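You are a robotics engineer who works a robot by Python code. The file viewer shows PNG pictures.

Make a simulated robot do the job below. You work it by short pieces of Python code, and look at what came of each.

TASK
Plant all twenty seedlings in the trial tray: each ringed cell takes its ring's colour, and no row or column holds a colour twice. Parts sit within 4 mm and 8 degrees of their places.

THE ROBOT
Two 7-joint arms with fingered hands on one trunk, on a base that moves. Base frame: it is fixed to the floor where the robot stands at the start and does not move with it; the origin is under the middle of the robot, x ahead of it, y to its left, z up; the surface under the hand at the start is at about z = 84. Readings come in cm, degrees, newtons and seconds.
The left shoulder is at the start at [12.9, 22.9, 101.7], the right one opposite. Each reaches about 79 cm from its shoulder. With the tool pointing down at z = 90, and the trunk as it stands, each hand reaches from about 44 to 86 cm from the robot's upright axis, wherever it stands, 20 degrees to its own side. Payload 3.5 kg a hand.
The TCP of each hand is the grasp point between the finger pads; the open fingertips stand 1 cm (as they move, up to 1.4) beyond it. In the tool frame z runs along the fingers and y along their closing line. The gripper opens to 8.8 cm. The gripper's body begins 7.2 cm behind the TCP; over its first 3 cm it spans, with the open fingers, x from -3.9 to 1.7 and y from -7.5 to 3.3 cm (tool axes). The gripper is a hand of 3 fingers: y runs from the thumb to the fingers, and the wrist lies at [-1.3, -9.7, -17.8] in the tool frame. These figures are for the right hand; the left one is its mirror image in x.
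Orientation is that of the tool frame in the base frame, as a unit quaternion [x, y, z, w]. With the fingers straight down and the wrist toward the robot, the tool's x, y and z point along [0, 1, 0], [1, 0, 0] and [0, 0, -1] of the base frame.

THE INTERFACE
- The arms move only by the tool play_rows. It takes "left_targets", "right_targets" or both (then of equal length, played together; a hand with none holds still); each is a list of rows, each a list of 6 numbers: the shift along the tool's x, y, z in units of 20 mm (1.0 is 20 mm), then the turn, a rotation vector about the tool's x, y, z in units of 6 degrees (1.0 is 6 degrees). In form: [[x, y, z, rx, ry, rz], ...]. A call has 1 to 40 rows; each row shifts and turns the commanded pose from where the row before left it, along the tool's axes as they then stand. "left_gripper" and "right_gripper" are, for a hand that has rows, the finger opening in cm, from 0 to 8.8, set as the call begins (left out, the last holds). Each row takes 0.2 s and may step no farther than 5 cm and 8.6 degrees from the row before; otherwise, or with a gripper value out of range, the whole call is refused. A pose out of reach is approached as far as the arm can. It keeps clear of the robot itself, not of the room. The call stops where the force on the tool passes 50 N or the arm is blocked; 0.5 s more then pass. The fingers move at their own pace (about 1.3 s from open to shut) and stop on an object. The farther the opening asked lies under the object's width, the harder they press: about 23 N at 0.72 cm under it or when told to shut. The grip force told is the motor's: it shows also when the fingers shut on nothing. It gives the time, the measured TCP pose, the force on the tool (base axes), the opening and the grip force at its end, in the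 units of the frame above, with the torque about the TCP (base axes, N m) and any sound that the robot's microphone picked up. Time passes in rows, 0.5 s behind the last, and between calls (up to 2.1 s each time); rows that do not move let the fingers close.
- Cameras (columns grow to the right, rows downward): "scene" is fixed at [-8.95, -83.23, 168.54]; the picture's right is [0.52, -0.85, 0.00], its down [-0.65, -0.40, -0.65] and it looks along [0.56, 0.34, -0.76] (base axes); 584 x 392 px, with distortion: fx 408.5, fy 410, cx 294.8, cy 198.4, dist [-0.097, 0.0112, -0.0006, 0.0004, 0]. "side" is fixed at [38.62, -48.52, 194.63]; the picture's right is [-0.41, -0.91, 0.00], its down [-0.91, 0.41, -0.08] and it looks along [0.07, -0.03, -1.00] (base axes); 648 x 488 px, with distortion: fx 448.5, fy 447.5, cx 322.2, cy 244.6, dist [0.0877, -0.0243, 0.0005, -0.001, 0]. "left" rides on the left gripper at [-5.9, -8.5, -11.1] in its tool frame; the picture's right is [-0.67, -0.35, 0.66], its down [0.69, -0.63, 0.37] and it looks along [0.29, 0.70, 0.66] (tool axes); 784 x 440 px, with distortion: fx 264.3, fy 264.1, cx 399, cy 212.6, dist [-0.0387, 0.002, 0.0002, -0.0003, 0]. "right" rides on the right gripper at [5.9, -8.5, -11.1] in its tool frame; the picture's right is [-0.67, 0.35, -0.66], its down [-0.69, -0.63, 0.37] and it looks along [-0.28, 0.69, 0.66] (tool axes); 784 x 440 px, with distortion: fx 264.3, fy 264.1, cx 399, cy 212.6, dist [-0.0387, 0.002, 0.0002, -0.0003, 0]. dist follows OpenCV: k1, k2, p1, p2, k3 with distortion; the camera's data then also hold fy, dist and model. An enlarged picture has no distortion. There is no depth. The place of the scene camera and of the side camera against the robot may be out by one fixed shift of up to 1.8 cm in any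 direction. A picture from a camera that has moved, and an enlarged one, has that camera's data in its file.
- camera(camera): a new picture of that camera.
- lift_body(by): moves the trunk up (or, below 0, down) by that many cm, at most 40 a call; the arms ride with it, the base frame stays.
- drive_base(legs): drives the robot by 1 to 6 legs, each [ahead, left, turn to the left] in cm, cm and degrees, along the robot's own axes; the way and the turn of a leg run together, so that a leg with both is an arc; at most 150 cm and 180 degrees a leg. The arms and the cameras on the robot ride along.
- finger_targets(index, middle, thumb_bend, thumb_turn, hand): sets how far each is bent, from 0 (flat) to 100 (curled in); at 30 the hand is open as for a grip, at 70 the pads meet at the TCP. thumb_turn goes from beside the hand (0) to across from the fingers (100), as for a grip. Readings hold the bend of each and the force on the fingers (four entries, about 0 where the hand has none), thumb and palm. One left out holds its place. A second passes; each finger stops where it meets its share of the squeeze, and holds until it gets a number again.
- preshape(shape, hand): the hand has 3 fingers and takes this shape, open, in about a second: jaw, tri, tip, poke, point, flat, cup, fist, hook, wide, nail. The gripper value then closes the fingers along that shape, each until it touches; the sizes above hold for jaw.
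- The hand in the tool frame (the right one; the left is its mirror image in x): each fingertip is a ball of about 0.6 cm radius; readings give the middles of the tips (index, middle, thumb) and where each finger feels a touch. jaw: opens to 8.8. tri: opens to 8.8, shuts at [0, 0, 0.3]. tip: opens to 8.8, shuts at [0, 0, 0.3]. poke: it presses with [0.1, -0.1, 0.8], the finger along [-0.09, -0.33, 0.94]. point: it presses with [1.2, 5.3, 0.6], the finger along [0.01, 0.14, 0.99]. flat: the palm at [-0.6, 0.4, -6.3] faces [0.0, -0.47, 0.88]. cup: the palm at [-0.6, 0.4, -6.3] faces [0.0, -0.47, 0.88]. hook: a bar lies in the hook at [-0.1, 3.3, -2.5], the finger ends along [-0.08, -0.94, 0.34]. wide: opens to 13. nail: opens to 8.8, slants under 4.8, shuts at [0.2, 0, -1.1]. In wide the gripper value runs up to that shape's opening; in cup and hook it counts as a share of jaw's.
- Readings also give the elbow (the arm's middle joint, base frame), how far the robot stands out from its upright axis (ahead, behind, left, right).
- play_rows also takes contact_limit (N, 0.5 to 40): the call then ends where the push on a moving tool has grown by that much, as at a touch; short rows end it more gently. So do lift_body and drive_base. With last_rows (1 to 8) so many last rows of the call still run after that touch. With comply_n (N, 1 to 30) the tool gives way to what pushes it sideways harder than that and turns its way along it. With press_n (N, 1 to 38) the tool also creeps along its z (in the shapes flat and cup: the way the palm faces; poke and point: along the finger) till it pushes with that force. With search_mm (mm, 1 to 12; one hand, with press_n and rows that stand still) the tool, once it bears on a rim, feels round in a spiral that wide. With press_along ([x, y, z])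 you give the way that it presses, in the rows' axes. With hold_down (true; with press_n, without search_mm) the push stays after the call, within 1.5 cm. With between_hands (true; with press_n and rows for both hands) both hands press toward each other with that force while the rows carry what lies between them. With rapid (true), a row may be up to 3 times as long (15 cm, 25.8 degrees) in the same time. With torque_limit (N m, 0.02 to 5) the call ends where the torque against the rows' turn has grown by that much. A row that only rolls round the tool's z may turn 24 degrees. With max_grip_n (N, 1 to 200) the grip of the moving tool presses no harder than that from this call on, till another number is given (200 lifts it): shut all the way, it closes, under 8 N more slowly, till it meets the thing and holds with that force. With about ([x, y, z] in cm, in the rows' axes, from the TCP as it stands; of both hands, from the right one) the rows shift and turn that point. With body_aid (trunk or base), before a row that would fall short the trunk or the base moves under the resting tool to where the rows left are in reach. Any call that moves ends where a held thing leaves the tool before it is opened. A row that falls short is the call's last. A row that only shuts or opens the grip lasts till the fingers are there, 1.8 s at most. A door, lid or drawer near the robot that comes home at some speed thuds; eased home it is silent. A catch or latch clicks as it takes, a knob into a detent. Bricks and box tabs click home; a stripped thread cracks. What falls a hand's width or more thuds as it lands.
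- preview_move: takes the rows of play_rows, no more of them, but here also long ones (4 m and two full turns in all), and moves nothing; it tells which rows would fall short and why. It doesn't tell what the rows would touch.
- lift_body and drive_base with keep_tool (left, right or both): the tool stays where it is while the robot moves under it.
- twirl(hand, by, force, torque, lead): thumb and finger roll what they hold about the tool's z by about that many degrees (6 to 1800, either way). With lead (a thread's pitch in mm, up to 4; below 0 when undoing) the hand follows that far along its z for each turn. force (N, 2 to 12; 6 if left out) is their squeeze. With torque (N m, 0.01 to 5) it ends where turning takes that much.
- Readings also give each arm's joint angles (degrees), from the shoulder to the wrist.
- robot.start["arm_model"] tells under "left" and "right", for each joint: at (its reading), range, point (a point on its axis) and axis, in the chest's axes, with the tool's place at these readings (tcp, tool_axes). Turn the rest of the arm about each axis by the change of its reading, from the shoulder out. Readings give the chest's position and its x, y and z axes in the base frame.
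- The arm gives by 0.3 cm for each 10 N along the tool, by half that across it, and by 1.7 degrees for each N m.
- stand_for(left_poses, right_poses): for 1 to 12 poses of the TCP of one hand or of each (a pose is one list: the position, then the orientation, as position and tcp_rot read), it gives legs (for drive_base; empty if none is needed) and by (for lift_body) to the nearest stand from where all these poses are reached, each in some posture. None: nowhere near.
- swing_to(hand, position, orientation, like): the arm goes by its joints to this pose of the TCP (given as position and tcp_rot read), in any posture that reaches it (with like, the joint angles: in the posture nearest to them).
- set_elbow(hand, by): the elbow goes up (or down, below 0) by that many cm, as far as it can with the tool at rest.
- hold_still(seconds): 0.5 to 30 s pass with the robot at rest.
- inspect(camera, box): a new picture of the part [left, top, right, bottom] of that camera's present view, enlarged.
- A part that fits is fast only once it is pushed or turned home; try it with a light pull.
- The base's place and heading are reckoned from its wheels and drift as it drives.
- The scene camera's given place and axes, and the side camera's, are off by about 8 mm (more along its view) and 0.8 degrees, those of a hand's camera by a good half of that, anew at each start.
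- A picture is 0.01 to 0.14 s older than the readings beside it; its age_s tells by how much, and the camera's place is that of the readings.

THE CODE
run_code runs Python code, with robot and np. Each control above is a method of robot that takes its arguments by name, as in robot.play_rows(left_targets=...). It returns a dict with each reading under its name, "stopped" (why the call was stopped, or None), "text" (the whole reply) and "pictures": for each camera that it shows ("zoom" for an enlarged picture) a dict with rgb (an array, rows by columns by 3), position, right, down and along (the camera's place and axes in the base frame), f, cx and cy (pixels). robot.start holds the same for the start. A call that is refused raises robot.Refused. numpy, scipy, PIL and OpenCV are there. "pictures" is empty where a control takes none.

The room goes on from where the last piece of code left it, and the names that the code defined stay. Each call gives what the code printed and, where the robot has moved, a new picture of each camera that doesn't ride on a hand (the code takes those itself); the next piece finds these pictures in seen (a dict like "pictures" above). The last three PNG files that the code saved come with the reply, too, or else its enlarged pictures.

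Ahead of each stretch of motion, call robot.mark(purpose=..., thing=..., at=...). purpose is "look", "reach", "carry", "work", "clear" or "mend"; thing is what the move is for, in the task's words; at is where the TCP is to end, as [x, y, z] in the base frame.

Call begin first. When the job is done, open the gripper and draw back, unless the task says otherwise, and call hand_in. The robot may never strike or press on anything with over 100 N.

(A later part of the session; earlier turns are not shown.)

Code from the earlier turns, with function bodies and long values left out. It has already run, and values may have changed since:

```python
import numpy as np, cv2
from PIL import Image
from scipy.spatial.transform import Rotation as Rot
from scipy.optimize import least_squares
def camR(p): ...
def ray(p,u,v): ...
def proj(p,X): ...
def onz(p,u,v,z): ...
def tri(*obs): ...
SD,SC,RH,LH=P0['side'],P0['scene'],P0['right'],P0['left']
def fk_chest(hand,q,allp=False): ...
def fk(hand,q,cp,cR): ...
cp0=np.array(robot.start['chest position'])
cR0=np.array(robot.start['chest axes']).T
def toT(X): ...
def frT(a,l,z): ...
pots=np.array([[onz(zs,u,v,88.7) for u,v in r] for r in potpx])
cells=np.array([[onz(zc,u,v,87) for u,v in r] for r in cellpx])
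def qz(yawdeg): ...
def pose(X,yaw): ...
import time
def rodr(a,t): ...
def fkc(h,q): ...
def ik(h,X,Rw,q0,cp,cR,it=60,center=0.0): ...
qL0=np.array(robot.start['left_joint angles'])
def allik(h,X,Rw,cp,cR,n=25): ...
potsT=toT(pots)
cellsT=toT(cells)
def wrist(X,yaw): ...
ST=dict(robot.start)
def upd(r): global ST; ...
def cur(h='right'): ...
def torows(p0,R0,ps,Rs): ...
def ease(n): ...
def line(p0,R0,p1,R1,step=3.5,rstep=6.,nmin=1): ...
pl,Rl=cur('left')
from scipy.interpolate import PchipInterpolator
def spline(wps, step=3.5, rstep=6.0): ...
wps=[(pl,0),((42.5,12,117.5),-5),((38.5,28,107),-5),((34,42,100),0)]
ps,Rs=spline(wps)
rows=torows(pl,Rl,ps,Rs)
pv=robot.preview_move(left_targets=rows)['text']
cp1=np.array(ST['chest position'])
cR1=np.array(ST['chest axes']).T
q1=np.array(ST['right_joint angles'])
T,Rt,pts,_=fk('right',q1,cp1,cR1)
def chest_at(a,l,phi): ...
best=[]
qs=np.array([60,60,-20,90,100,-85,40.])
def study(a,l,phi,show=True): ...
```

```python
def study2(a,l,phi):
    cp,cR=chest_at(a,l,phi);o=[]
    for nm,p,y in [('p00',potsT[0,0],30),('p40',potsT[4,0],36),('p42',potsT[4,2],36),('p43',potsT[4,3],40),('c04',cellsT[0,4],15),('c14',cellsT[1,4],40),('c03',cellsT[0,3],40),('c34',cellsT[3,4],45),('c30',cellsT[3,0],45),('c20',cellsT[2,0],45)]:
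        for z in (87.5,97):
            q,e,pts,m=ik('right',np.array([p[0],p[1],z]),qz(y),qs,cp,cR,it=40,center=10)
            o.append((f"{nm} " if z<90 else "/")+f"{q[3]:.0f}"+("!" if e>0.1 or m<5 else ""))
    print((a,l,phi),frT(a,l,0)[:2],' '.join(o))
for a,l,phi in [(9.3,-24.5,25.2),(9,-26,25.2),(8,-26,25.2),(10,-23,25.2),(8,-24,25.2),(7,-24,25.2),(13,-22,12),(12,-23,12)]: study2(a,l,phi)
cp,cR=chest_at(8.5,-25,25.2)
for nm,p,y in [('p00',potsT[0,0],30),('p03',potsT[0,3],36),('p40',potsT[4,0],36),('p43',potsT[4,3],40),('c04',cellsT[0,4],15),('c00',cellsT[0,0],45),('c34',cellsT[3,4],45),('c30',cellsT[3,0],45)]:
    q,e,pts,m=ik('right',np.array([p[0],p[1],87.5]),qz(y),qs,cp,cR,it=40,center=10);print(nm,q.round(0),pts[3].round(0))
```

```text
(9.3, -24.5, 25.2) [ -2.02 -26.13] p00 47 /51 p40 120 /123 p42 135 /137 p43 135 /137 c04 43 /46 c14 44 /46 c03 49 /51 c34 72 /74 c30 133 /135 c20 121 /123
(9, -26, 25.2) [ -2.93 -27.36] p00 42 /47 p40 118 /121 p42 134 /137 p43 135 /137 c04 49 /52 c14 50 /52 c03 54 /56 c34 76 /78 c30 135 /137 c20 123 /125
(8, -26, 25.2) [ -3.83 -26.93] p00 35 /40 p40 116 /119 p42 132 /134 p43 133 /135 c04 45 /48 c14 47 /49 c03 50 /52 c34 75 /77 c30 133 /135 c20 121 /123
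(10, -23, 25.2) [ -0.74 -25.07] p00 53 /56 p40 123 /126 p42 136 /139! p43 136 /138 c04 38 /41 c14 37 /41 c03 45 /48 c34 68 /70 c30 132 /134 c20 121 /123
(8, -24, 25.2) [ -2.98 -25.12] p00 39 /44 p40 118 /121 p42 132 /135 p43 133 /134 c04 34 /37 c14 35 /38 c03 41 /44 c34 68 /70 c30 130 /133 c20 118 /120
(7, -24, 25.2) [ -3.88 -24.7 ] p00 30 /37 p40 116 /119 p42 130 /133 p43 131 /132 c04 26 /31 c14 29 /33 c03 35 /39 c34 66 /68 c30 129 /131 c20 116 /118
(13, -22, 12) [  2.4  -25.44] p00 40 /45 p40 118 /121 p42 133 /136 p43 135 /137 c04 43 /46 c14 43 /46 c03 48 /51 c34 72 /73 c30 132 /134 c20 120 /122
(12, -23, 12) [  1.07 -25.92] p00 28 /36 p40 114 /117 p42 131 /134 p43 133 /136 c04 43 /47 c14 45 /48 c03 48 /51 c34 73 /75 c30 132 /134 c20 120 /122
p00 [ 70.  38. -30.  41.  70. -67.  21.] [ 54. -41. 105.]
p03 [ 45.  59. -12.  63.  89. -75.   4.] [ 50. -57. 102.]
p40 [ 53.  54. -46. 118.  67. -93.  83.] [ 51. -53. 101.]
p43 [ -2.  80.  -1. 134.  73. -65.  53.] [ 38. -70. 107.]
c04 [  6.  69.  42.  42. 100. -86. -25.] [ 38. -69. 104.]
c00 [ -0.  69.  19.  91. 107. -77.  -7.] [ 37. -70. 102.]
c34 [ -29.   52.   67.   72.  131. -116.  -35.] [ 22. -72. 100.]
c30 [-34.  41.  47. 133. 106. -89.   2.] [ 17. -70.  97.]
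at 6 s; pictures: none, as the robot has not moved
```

```python
import pickle,os,glob
def tiles(cam,x0,y0,x1,y1,w,h):
    nx=int(np.ceil((x1-x0-w)/(w*0.7)))+1;ny=int(np.ceil((y1-y0-h)/(h*0.7)))+1;out=[]
    for y in np.linspace(y0,y1-h,ny):
        for x in np.linspace(x0,x1-w,nx):
            out.append(robot.inspect(camera=cam,box=[int(x),int(y),int(x)+w,int(y)+h])['pictures']['zoom'])
    return out
T_side_cells=tiles('side',410,195,580,330,108,81)
T_side_pots=tiles('side',258,122,412,296,108,81)
T_scene_cells=tiles('scene',282,262,512,392,120,80)
T_scene_pots=tiles('scene',250,148,428,294,97,65)
pickle.dump((T_side_cells,T_side_pots,T_scene_cells,T_scene_pots),open('tiles.pkl','wb'))
print([len(t) for t in (T_side_cells,T_side_pots,T_scene_cells,T_scene_pots)])
robot.mark(purpose='reach',thing='seedlings and trial tray (drive to the table)',at=[31.8,-66.6,124.5])
r=upd(robot.drive_base(legs=[[-2.7,-26.2,0]]));print(r['text'])
def save(name,rgb,k=1):
    im=Image.fromarray(rgb)
    if k!=1: im=im.resize((int(im.width*k),int(im.height*k)),Image.LANCZOS)
    im.save(name)
save('a.png',T_side_cells[0]['rgb'],2);save('b.png',T_side_pots[-1]['rgb'],2)
H0=robot.camera(camera='right')['pictures']['right'];save('c.png',H0['rgb'],2)
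```

```text
[4, 6, 6, 9]
clock: 8.8
left_position: [31.17, 16.21, 112.2]
left_tcp_rot: [0.709, 0.705, 0.002, -0.002]
left_force: [1.2, 0.8, 0.4]
left_wrist_torque: [0.0, 0.02, 0.0]
left_gripper_width: 8.77
left_grasp_force: 0.0
left_shape: jaw
left_bend: [30.0, 30.0, 30.0, 97.0]
left_finger forces: [0.0, 0.0, 0.1, 0.0, 0.0, 0.0]
left_fingertips: [[-0.49, 4.9, 0.21], [0.9, 5.0, 0.28], [-0.01, -5.06, 0.19]]
left_joint angles: [73.5, 143.2, -55.0, 129.2, 135.0, -60.8, 29.5]
left_elbow: [-7.21, 20.48, 129.14]
right_position: [31.65, -66.24, 124.72]
right_tcp_rot: [0.707, 0.707, -0.001, 0.0]
right_force: [0.7, -0.1, -0.9]
right_wrist_torque: [-0.02, 0.01, 0.03]
right_gripper_width: 8.75
right_grasp_force: 0.1
right_shape: jaw
right_bend: [30.0, 30.0, 30.0, 97.0]
right_finger forces: [0.1, 0.0, 0.1, 0.0, 0.1, 0.0]
right_fingertips: [[0.52, 4.77, 0.19], [-0.88, 4.96, 0.36], [-0.01, -4.97, 0.12]]
right_joint angles: [-15.1, 103.6, 77.0, 107.1, 148.9, -126.2, 73.7]
right_elbow: [4.99, -78.53, 122.04]
trunk travel left (down, up): [-20.9, 24.6]
robot x, y, heading: [-2.4, -26.3, -0.1]
stands out: [40.7, 23.7, 53.4, 59.5]
chest position: [-0.8, -25.97, 113.15]
chest axes: [[0.987, -0.0001, -0.1604], [0.0001, 1.0, 0.0005], [0.1604, -0.0005, 0.987]]
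at 9 s; pictures: scene, side, a.png, b.png, c.png
```

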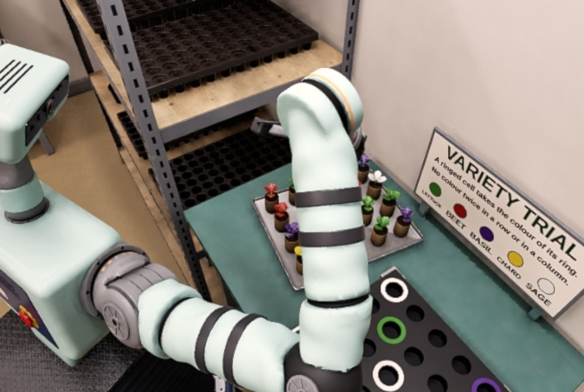

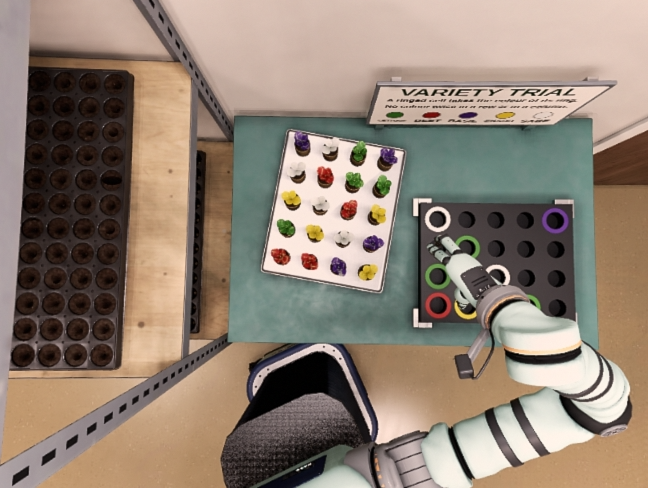

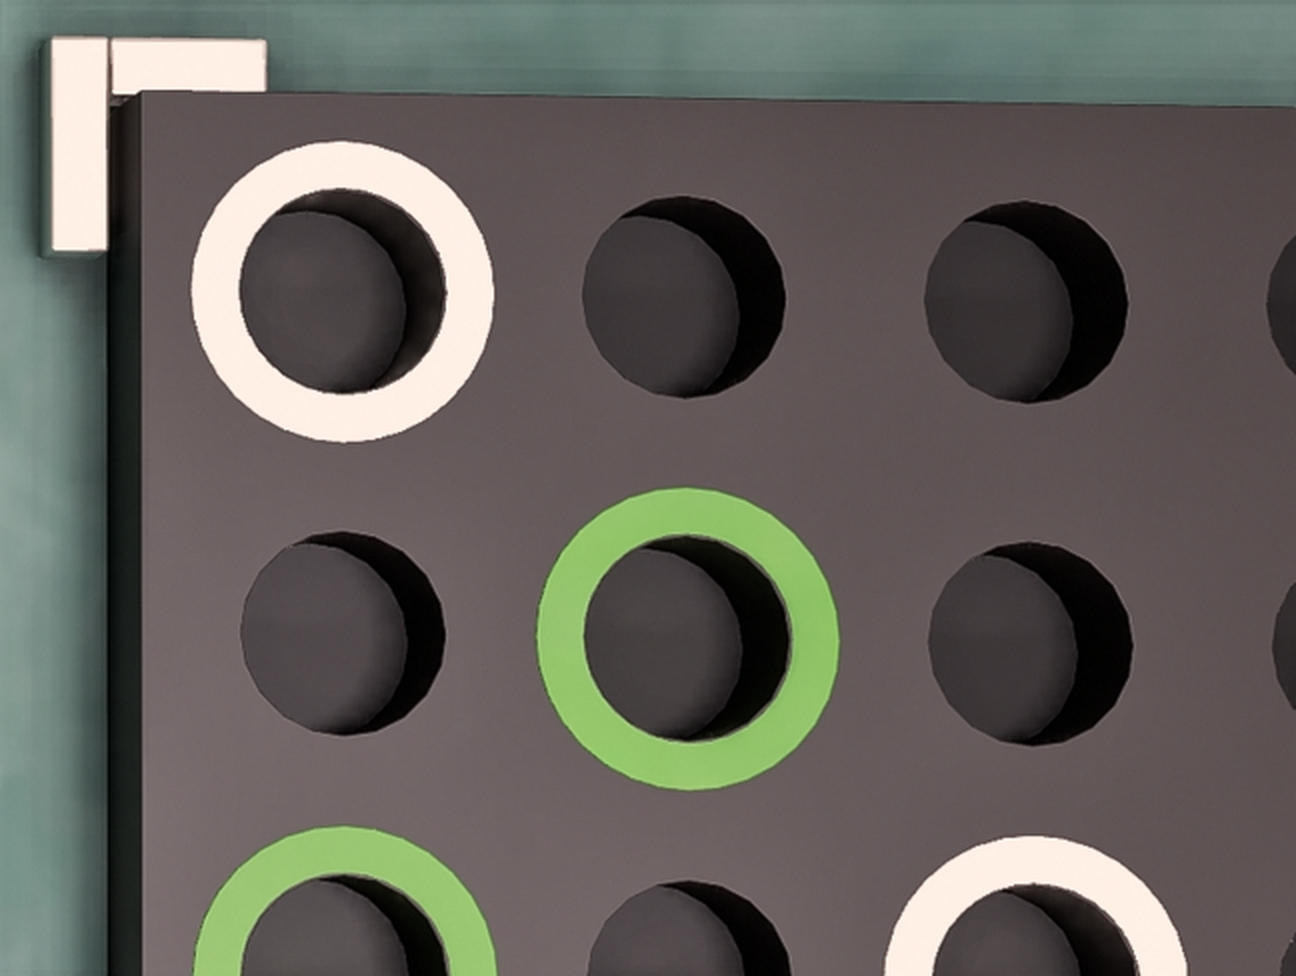

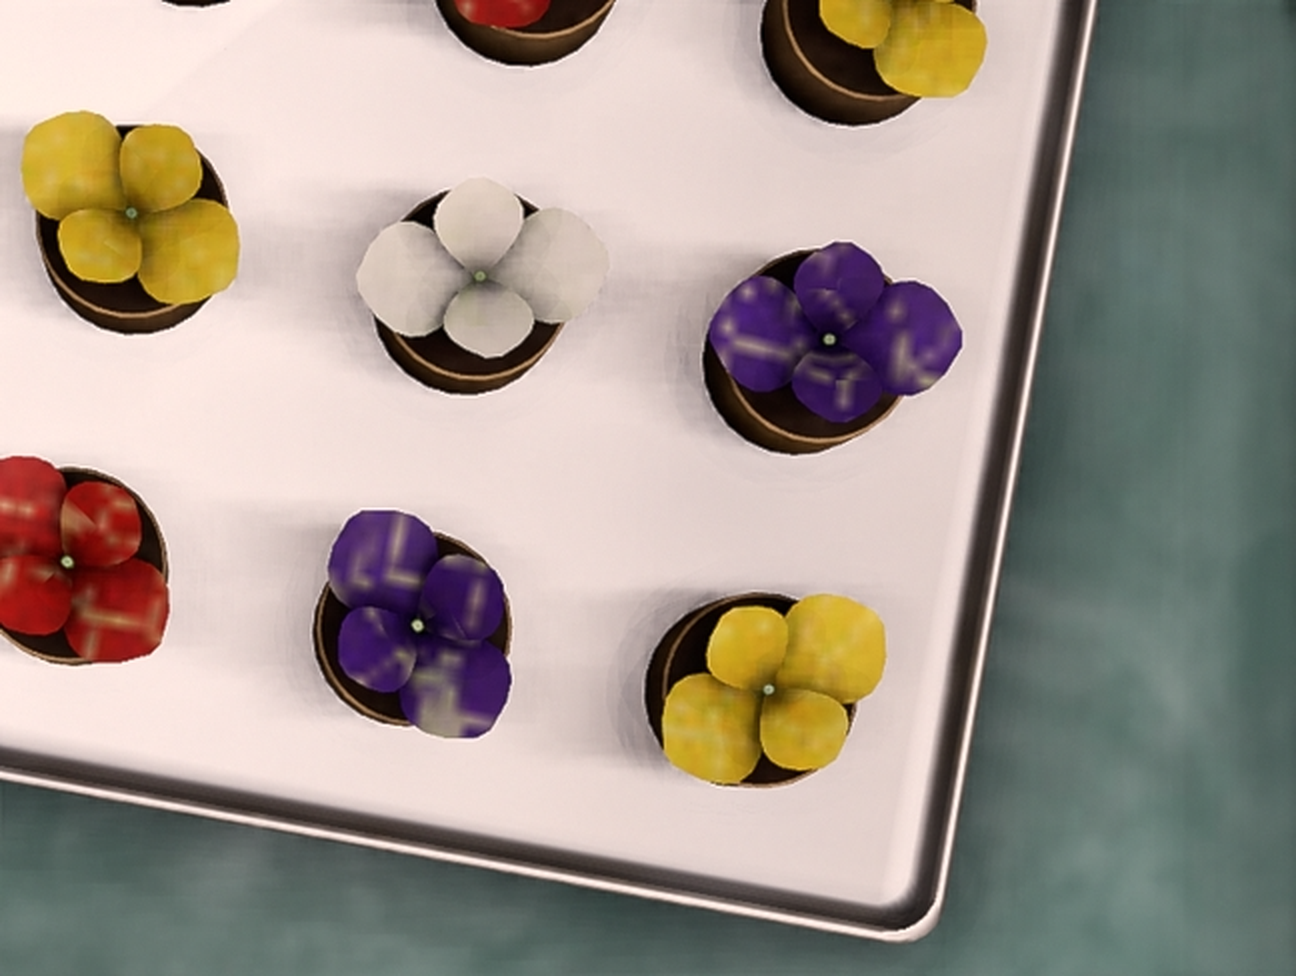

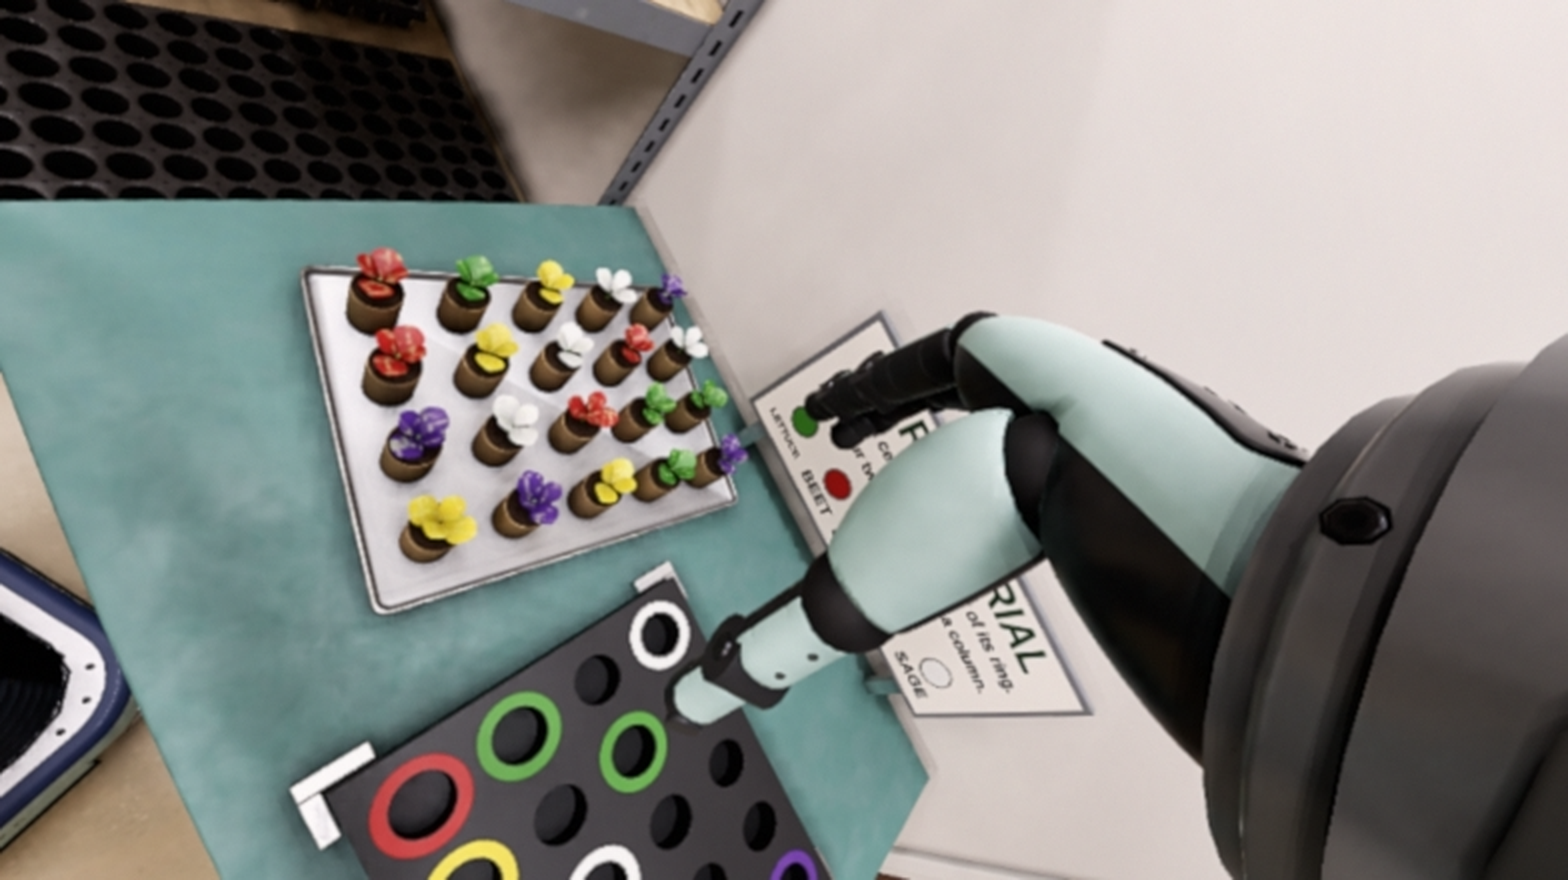

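```python
from scipy.ndimage import map_coordinates, gaussian_filter1d, gaussian_filter
def mosaic(ts,f):
    xs=[];ys=[]
    for t in ts:
        h,w=t['rgb'].shape[:2];xs+=[(0-t['cx'])/t['f'],(w-1-t['cx'])/t['f']];ys+=[(0-t['cy'])/t['f'],(h-1-t['cy'])/t['f']]
    cx,cy=-min(xs)*f,-min(ys)*f;W,H=int((max(xs)-min(xs))*f),int((max(ys)-min(ys))*f)
    U,V=np.meshgrid(np.arange(W),np.arange(H));acc=np.zeros((H,W,3));ws=np.zeros((H,W))
    for t in ts:
        h,w=t['rgb'].shape[:2];u=((U-cx)/f*t['f']+t['cx']).astype(np.float32);v=((V-cy)/f*t['f']+t['cy']).astype(np.float32)
        wt=np.clip(np.minimum(np.minimum(u,w-1-u),np.minimum(v,h-1-v)),0,None)**2
        acc+=cv2.remap(t['rgb'],u,v,cv2.INTER_LINEAR)*wt[...,None];ws+=wt
    o={k:ts[0][k] for k in ('position','right','down','along')};o.update(f=f,cx=cx,cy=cy,rgb=(acc/np.maximum(ws,1e-9)[...,None]).astype(np.uint8));return o
MS=mosaic(T_side_cells+T_side_pots,2400.);MC=mosaic(T_scene_cells+T_scene_pots,2000.)
def htiles(x0,y0,x1,y1,w=196,h=110,f=None):
    ts=tiles('right',x0,y0,x1,y1,w,h);m=mosaic(ts,f or ts[0]['f']);m['tcp']=cur();return m
H0=htiles(130,110,430,440,f=900.)
print(MS['rgb'].shape,MC['rgb'].shape,H0['rgb'].shape,{k:v for k,v in H0.items() if k!='rgb'})
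p,R=cur();print(R.T@(H0['position']-p),camR(H0)@R)
save('a.png',MS['rgb']);save('b.png',MC['rgb']);save('c.png',H0['rgb'])
```

```text
(1109, 1699, 3) (1244, 1344, 3) (1203, 1116, 3) {'position': array([ 23.2 , -60.45, 135.64]), 'right': array([ 0.35, -0.67,  0.66]), 'down': array([-0.63, -0.69, -0.36]), 'along': array([ 0.69, -0.29, -0.66]), 'f': 900.0, 'cx': 996.808510638298, 'cy': 371.6661626852132, 'tcp': (array([ 31.65, -66.24, 124.72]), array([[-0.,  1., -0.],
       [ 1., -0., -0.],
       [-0., -0., -1.]]))}
[  5.77  -8.47 -10.92] [[-0.67  0.35 -0.66]
 [-0.69 -0.63  0.36]
 [-0.29  0.7   0.66]]
at 9 s; pictures: a.png, b.png, c.png
```

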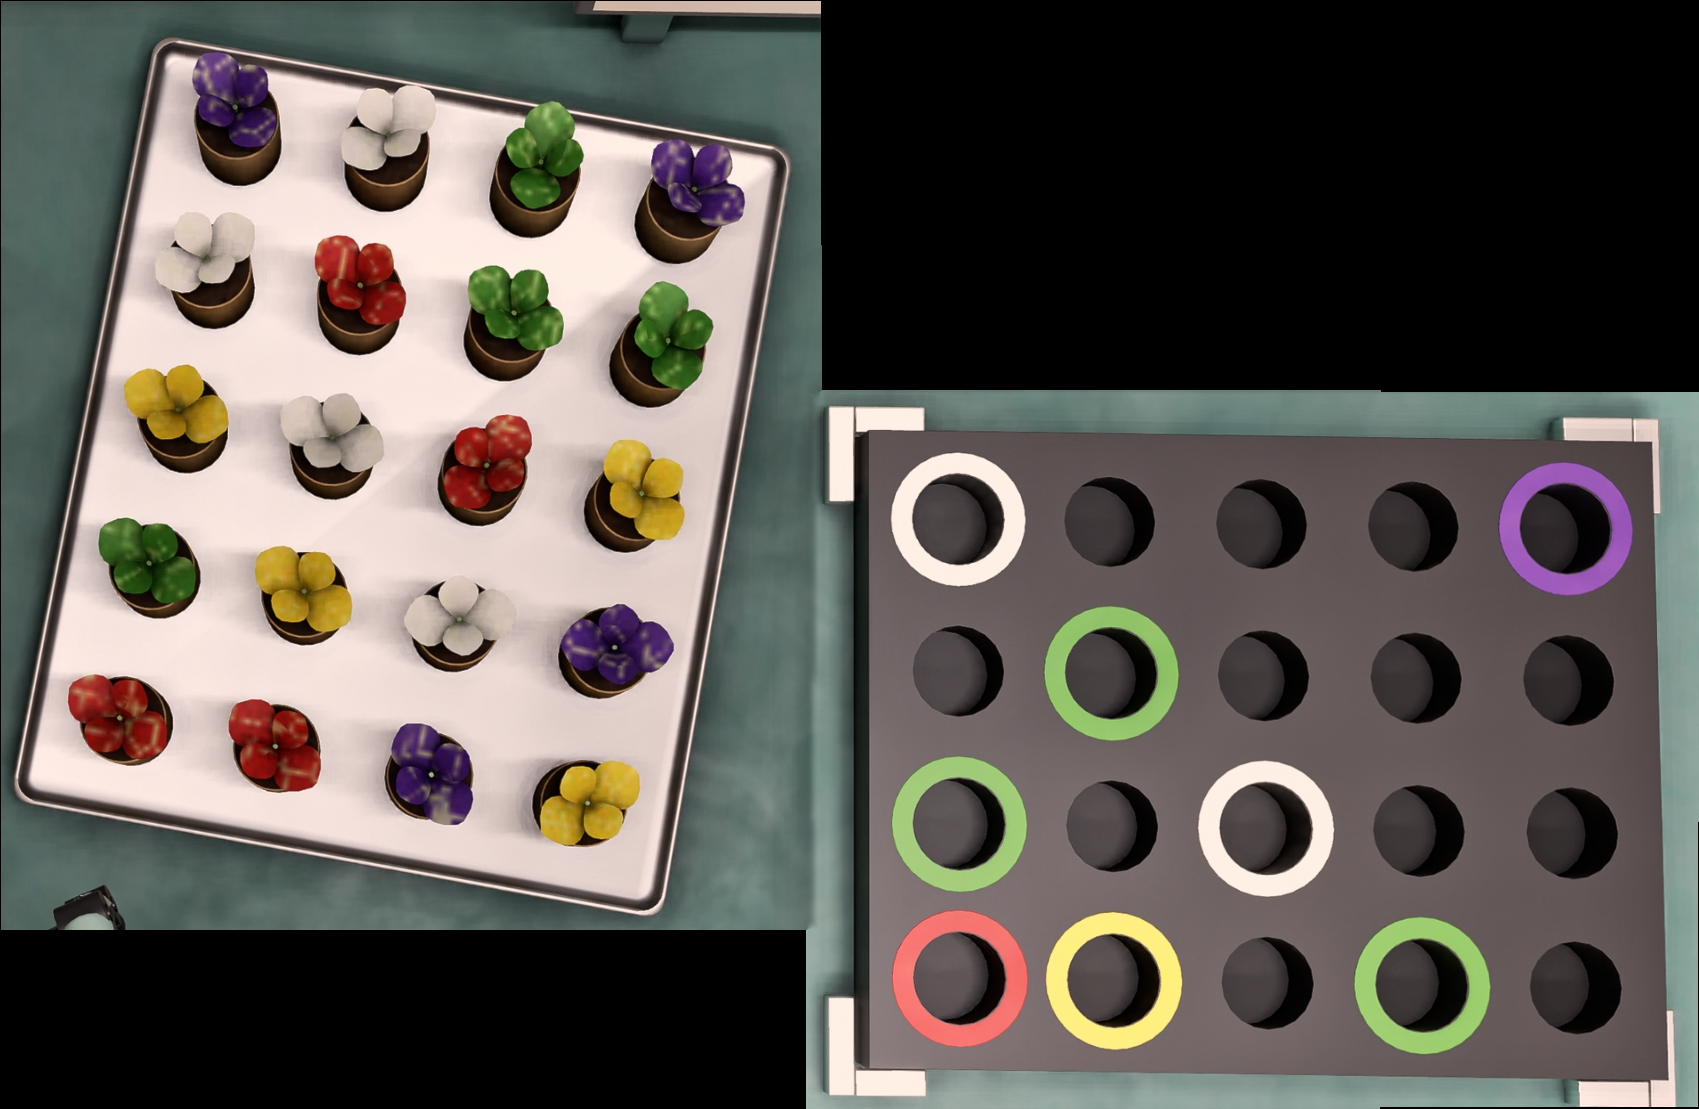

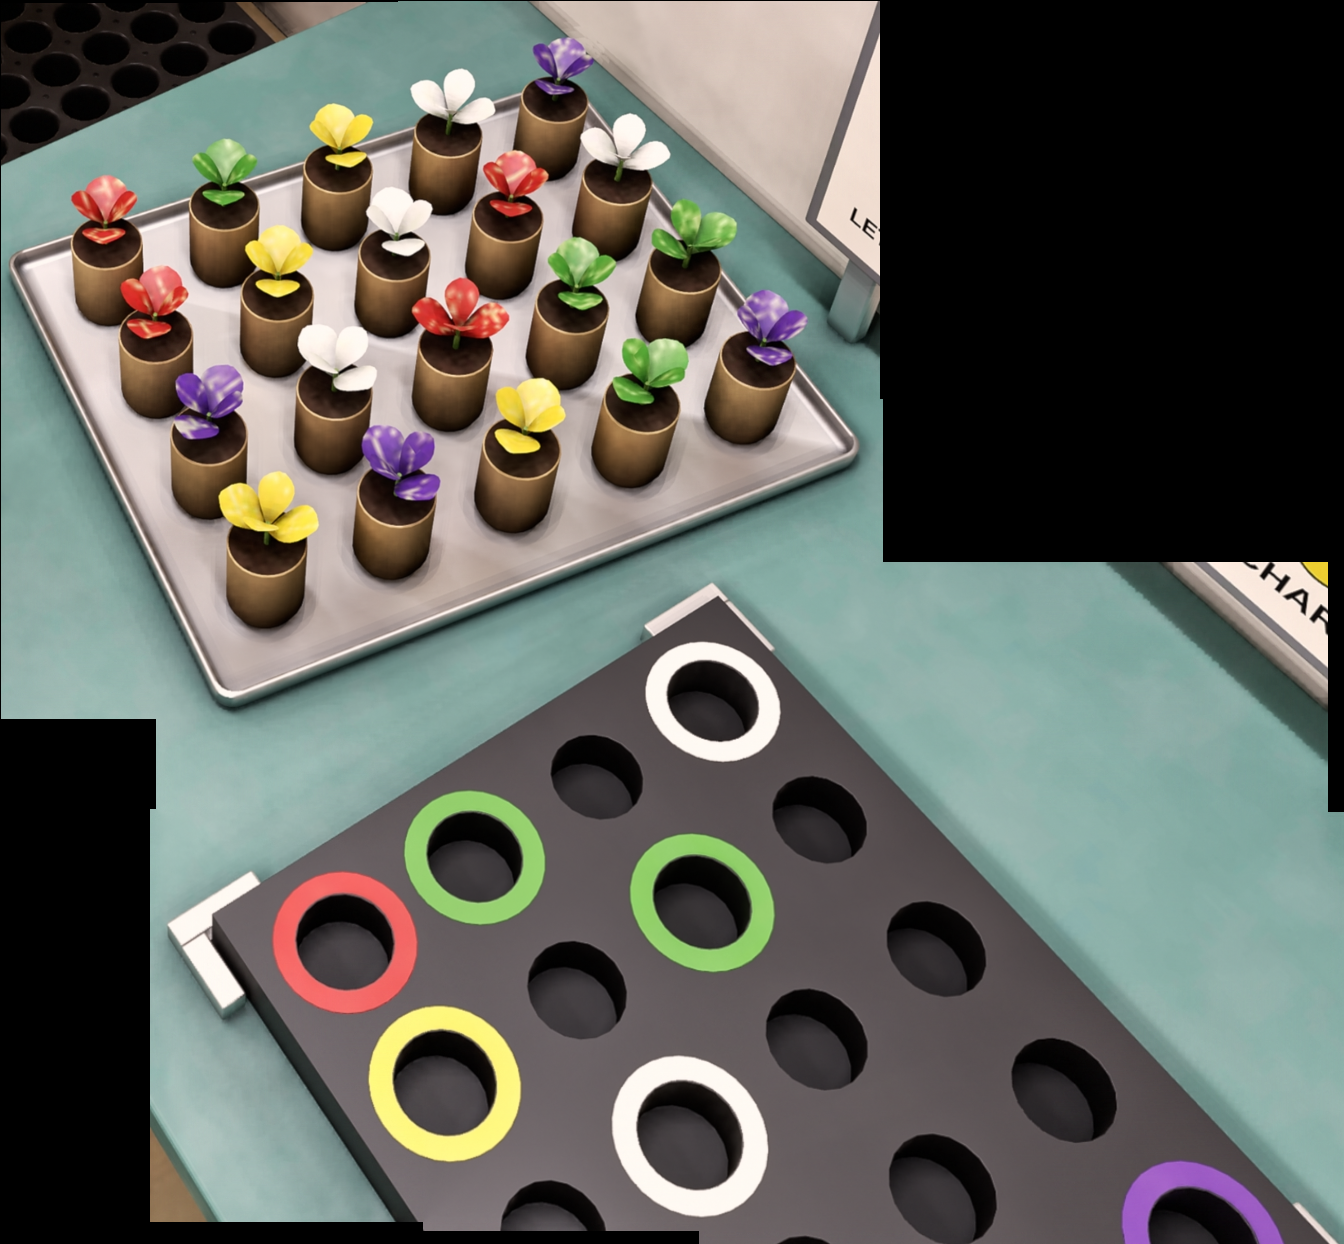

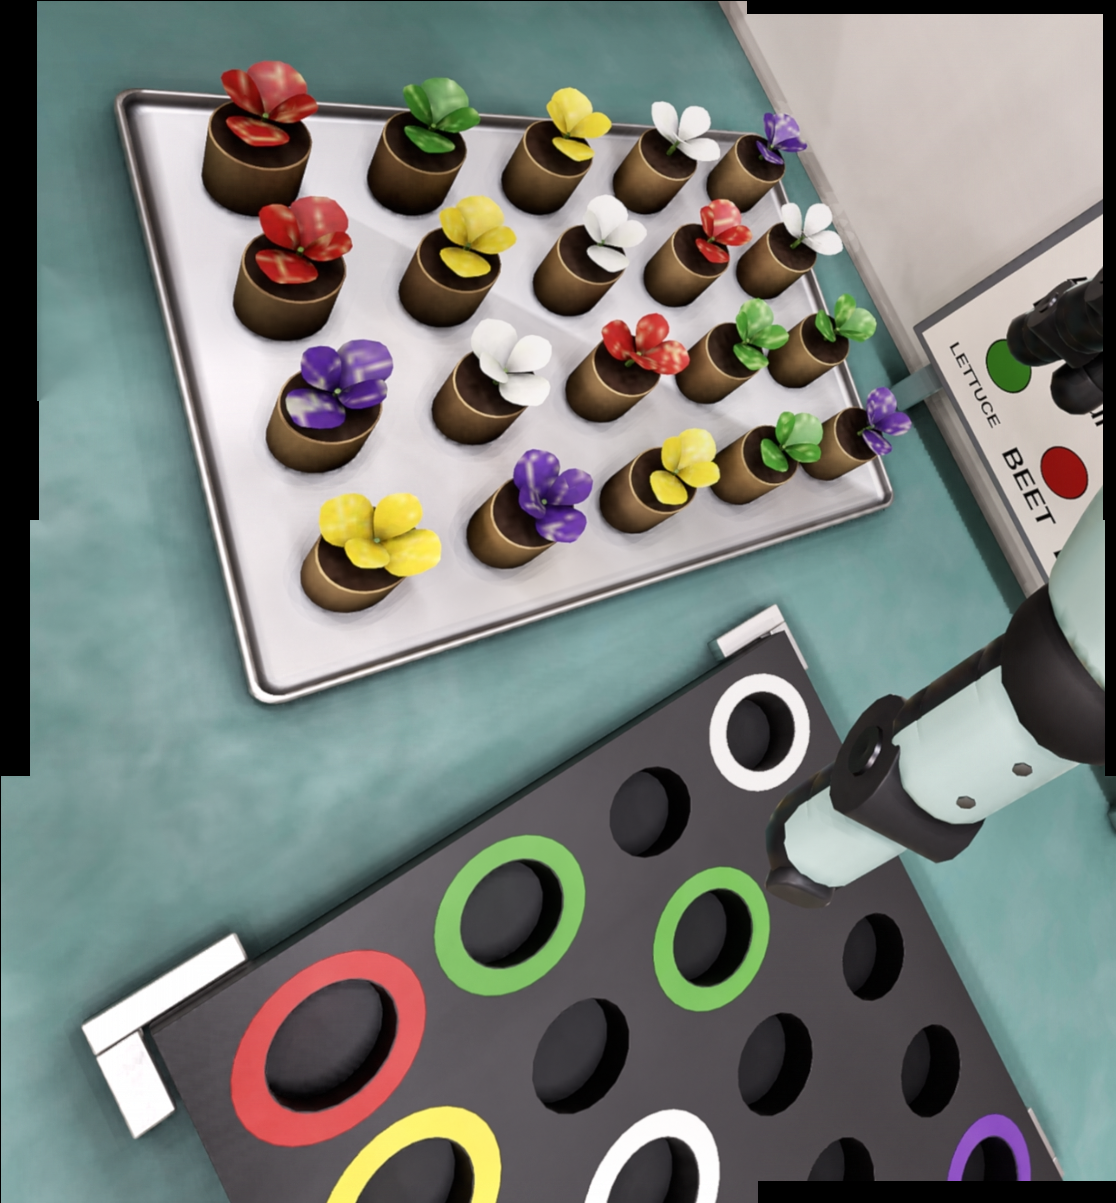

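```python
rc=robot.camera(camera='right');print([k for k in rc if k!='pictures'],rc['text'][:300]);print(rc['pictures']['right']['position'])
CAM_T=np.array([5.9,-8.5,-11.1])
def ortho(M):
    u,s,vt=np.linalg.svd(M);return u@vt
def corr(p,d):
    # d: 3 shift (cam axes), 3 rot (deg, cam axes) -> corrected pinhole (o,Rrows,f,cx,cy)
    R=ortho(camR(p));o=np.array(p['position'])+R.T@d[:3]
    return (o,cv2.Rodrigues(np.radians(d[3:6]))[0]@R,p['f'],p['cx'],p['cy'])
def pj(c,X):
    v=(X-c[0])@c[1].T;return np.stack([c[2]*v[...,0]/v[...,2]+c[3],c[2]*v[...,1]/v[...,2]+c[4]],-1)
def bz(c,uv,z):
    uv=np.asarray(uv,float);r=np.stack([(uv[...,0]-c[3])/c[2],(uv[...,1]-c[4])/c[2],np.ones(uv.shape[:-1])],-1)@c[1]
    return c[0]+r*((z-c[0][2])/r[...,2])[...,None]
# world model
W0=dict(cx=cells[0,0,0],cy=cells[0,0,1],cyaw=-25.2,cp=6.8,cz=87.,hr=2.03,rr=3.0,ri=2.05,hd=2.2,
        px=pots[0,0,0],py=pots[0,0,1],pyaw=-34.5,pp=6.8,pz=84.3,ph=4.5,pr=1.88,st=6.0)
def grid(x,y,yaw,pitch,i,j):
    c,s=np.cos(np.radians(yaw)),np.sin(np.radians(yaw));return np.array([x-pitch*(i*c-j*s),y-pitch*(i*s+j*c)])
def cellxy(W,i,j): return grid(W['cx'],W['cy'],W['cyaw'],W['cp'],i,j)
def potxy(W,i,j): return grid(W['px'],W['py'],W['pyaw'],W['pp'],i,j)
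RINGS={(0,0):'W',(0,4):'P',(1,1):'G',(2,0):'G',(2,2):'W',(3,0):'R',(3,1):'Y',(3,3):'G'}
stemS=[[(235,107),(388,136),(541,162),(695,189)],[(206,258),(360,285),(514,313),(668,341)],[(178,410),(333,437),(487,465),(641,493)],[(149,563),(304,591),(459,619),(615,648)],[(120,718),(276,746),(432,775),(587,803)]]
PT=[('S','s',i,j,stemS[i][j]) for i in range(5) for j in range(4)]
PT+=[('S','c',*k,v) for k,v in {(0,0):(958,519),(0,4):(1566,529),(1,1):(1111,673),(2,0):(959,824),(2,2):(1266,828),(3,0):(960,978),(3,1):(1114,980),(3,3):(1422,985)}.items()]
PT+=[('C','c',*k,v) for k,v in {(0,0):(713,701),(1,1):(702,902),(2,0):(475,857),(2,2):(690,1135),(3,0):(345,941),(3,1):(445,1082)}.items()]
PT+=[('C','s',*k,v) for k,v in {(4,3):(270,526),(4,2):(208,416),(3,3):(400,476),(2,2):(458,332)}.items()]
PT+=[('H0','c',*k,v) for k,v in {(0,0):(760,731),(1,1):(712,937),(2,0):(511,912),(3,0):(332,1043)}.items()]
PT+=[('H0','s',*k,v) for k,v in {(4,3):(377,539),(4,2):(338,391),(4,1):(300,249),(3,3):(544,502)}.items()]
IM={'S':MS,'C':MC,'H0':H0}
keys=['cx','cy','cyaw','cp','cz','px','py','pyaw','pp','st']
def f0(x):
    W=dict(W0);W.update(zip(keys,x[:10]));D={'S':x[10:16],'C':x[16:22],'H0':x[22:28]};cs={k:corr(IM[k],D[k]) for k in D};r=[]
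    for k,t,i,j,uv in PT:
        X=np.r_[cellxy(W,i,j),W['cz']] if t=='c' else np.r_[potxy(W,i,j),W['pz']+W['st']]
        r+=list((pj(cs[k],X)-uv)/1.0)
    r+=list(x[10:22]/np.tile([1.3,1.3,1.5,.8,.8,.8],2))+list(x[22:28]/[.4,.4,.5,.5,.5,.5]);return np.array(r)
s=least_squares(f0,np.r_[[W0[k] for k in keys],np.zeros(18)]);x=s.x
W=dict(W0);W.update(zip(keys,x[:10]));D={'S':x[10:16],'C':x[16:22],'H0':x[22:28]}
print({k:round(float(v),2) for k,v in W.items()},D,np.sqrt(np.mean(s.fun[:-18]**2)));print(s.fun[:-18].round(1))
```

```text
['stopped', 'text', 'taken'] taken
[ 23.2  -60.45 135.64]
{'cx': 40.66, 'cy': -79.51, 'cyaw': -25.13, 'cp': 6.79, 'cz': 87.52, 'hr': 2.03, 'rr': 3.0, 'ri': 2.05, 'hd': 2.2, 'px': 70.0, 'py': -57.38, 'pyaw': -34.51, 'pp': 6.79, 'pz': 84.3, 'ph': 4.5, 'pr': 1.88, 'st': 6.78} {'S': array([-0.18, -0.51,  0.63,  0.16, -0.04,  0.23]), 'C': array([-0.05,  0.54, -0.31, -0.84, -0.26,  0.51]), 'H0': array([ 0.02, -0.04, -0.08, -0.08, -0.19, -0.19])} 0.5088690903044278
[ 0.1  0.5 -0.1 -1.3 -0.1 -0.  -0.8  0.3  0.7 -0.1  0.2  0.4 -0.  -0.1 -0.  -0.5  0.1 -0.2 -0.7  0.5 -0.2  0.3  0.5  0.1  0.2  0.2  0.2  0.2  0.3  0.2 -0.3
 -0.7  0.1  0.  -0.3  0.2 -0.4 -0.5  0.8 -0.1  0.1  0.1 -0.2 -0.5  0.3  0.   0.2 -0.4 -0.1  0.4 -0.3  0.1 -0.2  0.5  0.   0.3 -0.5  0.7  0.2  0.1 -0.1 -0.4
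  0.2 -0.3  0.3  0.2  0.1  0.  -1.7 -0.6  1.5  0.8 -0.4  1.3  0.5 -1.7  0.   0.  -0.  -0.3  0.8 -0.1 -0.3  0.1 -0.6  1.  -0.3 -0.5  1.  -0.1 -0.4 -0.2]
at 9 s; pictures: none, as the robot has not moved
```

```python
W['cp']=W['pp']=6.8;W['pz']=84.7
# spec rows: [type,i,j,a,b]; types 0 ring outer,1 hole top,2 ring inner,3 hole bottom,4 pot bottom,5 pot side,6 pot rim
def spec_pts(W,c,S):
    t=S[:,0].astype(int);i,j,a,b=S[:,1],S[:,2],S[:,3],S[:,4]
    C=np.where(t<4,cellxy(W,i,j),potxy(W,i,j)).T
    rad=np.array([W['rr'],W['hr'],W['ri'],W['hr'],W.get('pb',W['pr']),W['pr'],W['pr']-0.04])[t]
    z=np.array([W['cz']+W.get('rz',0),W['cz'],W['cz']+W.get('rz',0),W['cz']-W['hd'],W['pz'],W['pz'],W['pz']+W['ph']])[t]
    v=c[0][:2]-C;d=np.linalg.norm(v,axis=1);az=np.arctan2(v[:,1],v[:,0])
    th=np.where(t==5,az+a*np.arccos(np.clip(rad/d,0,1)),a);z=z+np.where(t==5,b*W['ph'],0)
    X=np.c_[C[:,0]+rad*np.cos(th),C[:,1]+rad*np.sin(th),z]
    tg=np.where((t==5)[:,None],np.array([0,0,1.]),np.c_[-np.sin(th),np.cos(th),0*th]);out=np.c_[np.cos(th),np.sin(th),0*th]
    return X,tg,out
def make_spec(W,c,cellset,potset,n=36):
    S=[];A=np.arange(n)*2*np.pi/n
    for (i,j) in cellset:
        C=cellxy(W,i,j);v=c[0][:2]-C;az=np.arctan2(v[1],v[0])
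        for a in A:
            if (i,j) in RINGS: S+=[[0,i,j,a,0],[2,i,j,a,0]]
            else: S.append([1,i,j,a,0])
        if W['hd']*np.linalg.norm(v)/(c[0][2]-W['cz'])<2.4 and np.linalg.norm(v)/(c[0][2]-W['cz'])>0.2:
            for a in np.linspace(-.7,.7,7):S.append([3,i,j,az+np.pi+a,0])
    for (i,j) in potset:
        v=c[0][:2]-potxy(W,i,j);az=np.arctan2(v[1],v[0]);el=np.linalg.norm(v)/(c[0][2]-W['pz'])
        if el<0.09: continue
        for a in np.linspace(-1.2,1.2,13):S+=[[4,i,j,az+a,0],[6,i,j,az+a,0]]
        if el>0.3:
            for b in np.linspace(.15,.85,5):S+=[[5,i,j,1,b],[5,i,j,-1,b]]
    return np.array(S,float)
def normals(c,X,tg,out):
    u=pj(c,X);t=pj(c,X+0.01*tg)-u;t/=np.linalg.norm(t,axis=1)[:,None];n=np.c_[t[:,1],-t[:,0]]
    n*=np.sign(np.sum(n*(pj(c,X+0.01*out)-u),1))[:,None];return u,n
def profiles(img,u,n,L):
    s=np.arange(-L-4,L+4.01,0.5);P=u[:,None,:]+s[None,:,None]*n[:,None,:];t=np.c_[n[:,1],-n[:,0]][:,None,:]
    im=img.astype(np.float32)
    pr=sum(cv2.remap(im,(P[...,0]+k*t[...,0]).astype(np.float32),(P[...,1]+k*t[...,1]).astype(np.float32),cv2.INTER_LINEAR) for k in (-1.5,0,1.5))/3
    return s,pr
def peak(s,sc,L):
    sc=np.where(np.abs(s)[None]<=L,sc,-1e9);k=np.clip(sc.argmax(1),1,len(s)-2);r=np.arange(len(k))
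    a,b,c_=sc[r,k-1],sc[r,k],sc[r,k+1];ok=(a>-1e8)&(c_>-1e8)
    return s[k]+0.5*np.where(ok,0.5*(a-c_)/np.minimum(a-2*b+c_,-1e-9),0),b,ok,k
def brown(col): 
    r,g,b=col[...,0],col[...,1],col[...,2];return (r>g*1.08)&(g>b*1.05)&(r<g*1.9)&(g<b*2.1)&(r<215)
def measure(p,c,W,S,L):
    X,tg,out=spec_pts(W,c,S);u,n=normals(c,X,tg,out);t=S[:,0].astype(int)
    s,pr=profiles(p['rgb'],u,n,L);g=pr.mean(2);dg=gaussian_filter1d(g,1.6,axis=1,order=1)*2
    ridge=-gaussian_filter1d(pr[...,0],2.0,axis=1,order=2)*4
    sign=np.array([-1,1,1,-1,1,1,0])[t];sc=np.where((t==6)[:,None],ridge,dg*sign[:,None])
    off,st,ok,k=peak(s,sc,L);r=np.arange(len(k))
    inn=pr[r,np.clip(k-7,0,len(s)-1)];ou=pr[r,np.clip(k+7,0,len(s)-1)]
    ok&=st>np.array([6,2,8,1.5,8,8,3])[t];ok&=(pr.sum(2).min(1)>0)|(t==1)|(t==2)|(t==3)
    grey=lambda c_:(np.ptp(c_,axis=1)<26)
    ok&=np.select([t==0,t==1,t==2,t==3,t==4,t==5,t==6],[grey(ou)&(ou.mean(1)<130),grey(ou)&grey(inn)&(ou.mean(1)<130)&(ou.mean(1)>40),grey(inn)&(inn.mean(1)<100),grey(inn)&(inn.mean(1)<100),grey(ou)&(ou.mean(1)>120)&(inn.mean(1)<110),grey(ou)&(ou.mean(1)>120)&(inn.mean(1)<130),brown(ou)&(inn.mean(1)<90)])
    h,w=p['rgb'].shape[:2];ok&=(u[:,0]>L+5)&(u[:,0]<w-L-5)&(u[:,1]>L+5)&(u[:,1]<h-L-5)&(((X-c[0])@c[1][2])>3)
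    return S[ok],(u+off[:,None]*n)[ok],n[ok]
ALLC=[(i,j) for i in range(4) for j in range(5)];ALLP=[(i,j) for i in range(5) for j in range(4)]
VIEWS={k:dict(p=IM[k],cells=list(ALLC),pots=list(ALLP),d=D[k].copy() if k in 'SC' else np.zeros(6)) for k in IM}
MOUNT=D['H0'].copy()
def vcam(k,d=None,M=None):
    v=VIEWS[k];d=v['d'] if d is None else d
    return corr(v['p'],d if k in 'SC' else d+(MOUNT if M is None else M))
W.update(pb=W['pr'],rz=0.02)
def bundle(keys,Ls,verbose=True):
    global MOUNT
    names=list(VIEWS)
    for L in Ls:
        obs={}
        for k in names:
            c=vcam(k);v=VIEWS[k];obs[k]=measure(v['p'],c,W,make_spec(W,c,v['cells'],v['pots']),L)
        nk=len(keys)
        def f(x):
            Wx=dict(W);Wx.update(zip(keys,x[:nk]));M=x[nk:nk+6];r=[]
            for a,k in enumerate(names):
                d=x[nk+6+6*a:nk+12+6*a];c=vcam(k,d,M);S,m,n=obs[k]
                e=np.sum((pj(c,spec_pts(Wx,c,S)[0])-m)*n,1);r.append(np.sign(e)*np.sqrt(np.log1p((e/0.7)**2))*0.7)
                r.append(d/([1.3,1.3,1.5,.8,.8,.8] if k in 'SC' else [.09,.09,.09,.12,.12,.12]))
            r.append(M/[.4,.4,.5,.5,.5,.5]);return np.concatenate(r)
        s=least_squares(f,np.r_[[W[k] for k in keys],MOUNT,np.concatenate([VIEWS[k]['d'] for k in names])],max_nfev=15);x=s.x
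        W.update(zip(keys,map(float,x[:nk])));MOUNT=x[nk:nk+6]
        for a,k in enumerate(names):VIEWS[k]['d']=x[nk+6+6*a:nk+12+6*a]
    if verbose:
        cov=np.linalg.inv(s.jac.T@s.jac);sd=np.sqrt(np.diag(cov))
        print({k:(round(W[k],3),round(float(sd[a]),2)) for a,k in enumerate(keys)});print('mount',MOUNT,sd[nk:nk+6])
        for k in names:
            c=vcam(k);S,m,n=obs[k];e=np.sum((pj(c,spec_pts(W,c,S)[0])-m)*n,1);print(k,VIEWS[k]['d'],len(e),'med',np.median(np.abs(e)).round(2),[(t,int((S[:,0]==t).sum()),round(float(np.median(e[S[:,0]==t])),1)) for t in range(7) if (S[:,0]==t).any()])
    return obs
def overlay(k,obs,name,scale=1):
    c=vcam(k);im=VIEWS[k]['p']['rgb'].copy();v=VIEWS[k]
    for u in pj(c,spec_pts(W,c,make_spec(W,c,v['cells'],v['pots']))[0]):
        if np.abs(u).max()<5000:cv2.circle(im,tuple(int(round(a)) for a in u),1,(0,255,255),-1)
    for u in obs[k][1]: cv2.circle(im,tuple(int(round(a)) for a in u),1,(255,0,255),-1)
    save(name,im,scale)
KEYS=['cx','cy','cyaw','cp','cz','hr','rr','ri','hd','px','py','pyaw','pp','pz','ph','pr','pb']
t=time.time();obs=bundle(KEYS,[10,6,3]);print(time.time()-t)
overlay('S',obs,'a.png');overlay('C',obs,'b.png');overlay('H0',obs,'c.png')
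```

```text
Traceback (most recent call last):
  File "code17", line 94, in <module>
    t=time.time();obs=bundle(KEYS,[10,6,3]);print(time.time()-t)
                      ~~~~~~^^^^^^^^^^^^^^^
  File "code17", line 69, in bundle
    c=vcam(k);v=VIEWS[k];obs[k]=measure(v['p'],c,W,make_spec(W,c,v['cells'],v['pots']),L)
                                ~~~~~~~^^^^^^^^^^^^^^^^^^^^^^^^^^^^^^^^^^^^^^^^^^^^^^^^^^
  File "code17", line 53, in measure
    ok&=np.select([t==0,t==1,t==2,t==3,t==4,t==5,t==6],[grey(ou)&(ou.mean(1)<130),grey(ou)&grey(inn)&(ou.mean(1)<130)&(ou.mean(1)>40),grey(inn)&(inn.mean(1)<100),grey(inn)&(inn.mean(1)<100),grey(ou)&(ou.mean(1)>120)&(inn.mean(1)<110),grey(ou)&(ou.mean(1)>120)&(inn.mean(1)<130),brown(ou)&(inn.mean(1)<90)])
numpy._core._exceptions._UFuncOutputCastingError: Cannot cast ufunc 'bitwise_and' output from dtype('int64') to dtype('bool') with casting rule 'same_kind'
at 9 s; pictures: none, as the robot has not moved
```

```python
def measure(p,c,W,S,L):
    X,tg,out=spec_pts(W,c,S);u,n=normals(c,X,tg,out);t=S[:,0].astype(int)
    s,pr=profiles(p['rgb'],u,n,L);g=pr.mean(2);dg=gaussian_filter1d(g,1.6,axis=1,order=1)*2
    ridge=-gaussian_filter1d(pr[...,0],2.0,axis=1,order=2)*4
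    sign=np.array([-1,1,1,-1,1,1,0])[t];sc=np.where((t==6)[:,None],ridge,dg*sign[:,None])
    off,st,ok,k=peak(s,sc,L);r=np.arange(len(k))
    inn=pr[r,np.clip(k-7,0,len(s)-1)];ou=pr[r,np.clip(k+7,0,len(s)-1)]
    ok&=st>np.array([6,2,8,1.5,8,8,3])[t];ok&=(pr.sum(2).min(1)>0)|(t==1)|(t==2)|(t==3)
    grey=lambda c_:(np.ptp(c_,axis=1)<26)
    ok&=np.select([t==0,t==1,t==2,t==3,t==4,t==5,t==6],[grey(ou)&(ou.mean(1)<130),grey(ou)&grey(inn)&(ou.mean(1)<130)&(ou.mean(1)>40),grey(inn)&(inn.mean(1)<100),grey(inn)&(inn.mean(1)<100),grey(ou)&(ou.mean(1)>120)&(inn.mean(1)<110),grey(ou)&(ou.mean(1)>120)&(inn.mean(1)<130),brown(ou)&(inn.mean(1)<90)],False)
    h,w=p['rgb'].shape[:2];ok&=(u[:,0]>L+5)&(u[:,0]<w-L-5)&(u[:,1]>L+5)&(u[:,1]<h-L-5)&(((X-c[0])@c[1][2])>3)
    return S[ok],(u+off[:,None]*n)[ok],n[ok]
t=time.time();obs=bundle(KEYS,[10,6,3]);print(time.time()-t)
overlay('S',obs,'a.png');overlay('C',obs,'b.png');overlay('H0',obs,'c.png')
```

```text
{'cx': (40.493, 0.57), 'cy': (-79.366, 0.54), 'cyaw': (-25.074, 0.37), 'cp': (6.788, 0.13), 'cz': (87.421, 1.14), 'hr': (2.004, 0.04), 'rr': (2.983, 0.06), 'ri': (2.039, 0.04), 'hd': (2.757, 0.05), 'px': (69.797, 1.02), 'py': (-57.226, 0.5), 'pyaw': (-34.506, 0.37), 'pp': (6.787, 0.13), 'pz': (84.877, 1.19), 'ph': (4.637, 0.09), 'pr': (1.882, 0.04), 'pb': (1.832, 0.04)}
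mount [ 0.02 -0.02 -0.09  0.03  0.05 -0.34] [0.38 0.37 0.46 0.26 0.18 0.26]
S [-0.26 -0.33  0.76  0.19 -0.06  0.27] 1479 med 0.18 [(0, 288, 0.1), (1, 432, -0.1), (2, 288, -0.0), (3, 140, 0.0), (4, 222, -0.2), (6, 109, -0.0)]
C [ 0.21  0.33 -0.22 -0.61 -0.01  0.4 ] 1384 med 0.16 [(0, 233, -0.1), (1, 262, 0.1), (2, 232, -0.0), (3, 100, -0.0), (4, 137, -0.6), (5, 161, -0.1), (6, 259, 0.1)]
H0 [ 0.   -0.   -0.    0.    0.   -0.02] 1274 med 0.17 [(0, 195, -0.0), (1, 199, 0.2), (2, 194, 0.1), (3, 70, 0.0), (4, 227, 0.2), (5, 165, 0.1), (6, 224, -0.1)]
7.774660587310791
at 9 s; pictures: a.png, b.png, c.png
```

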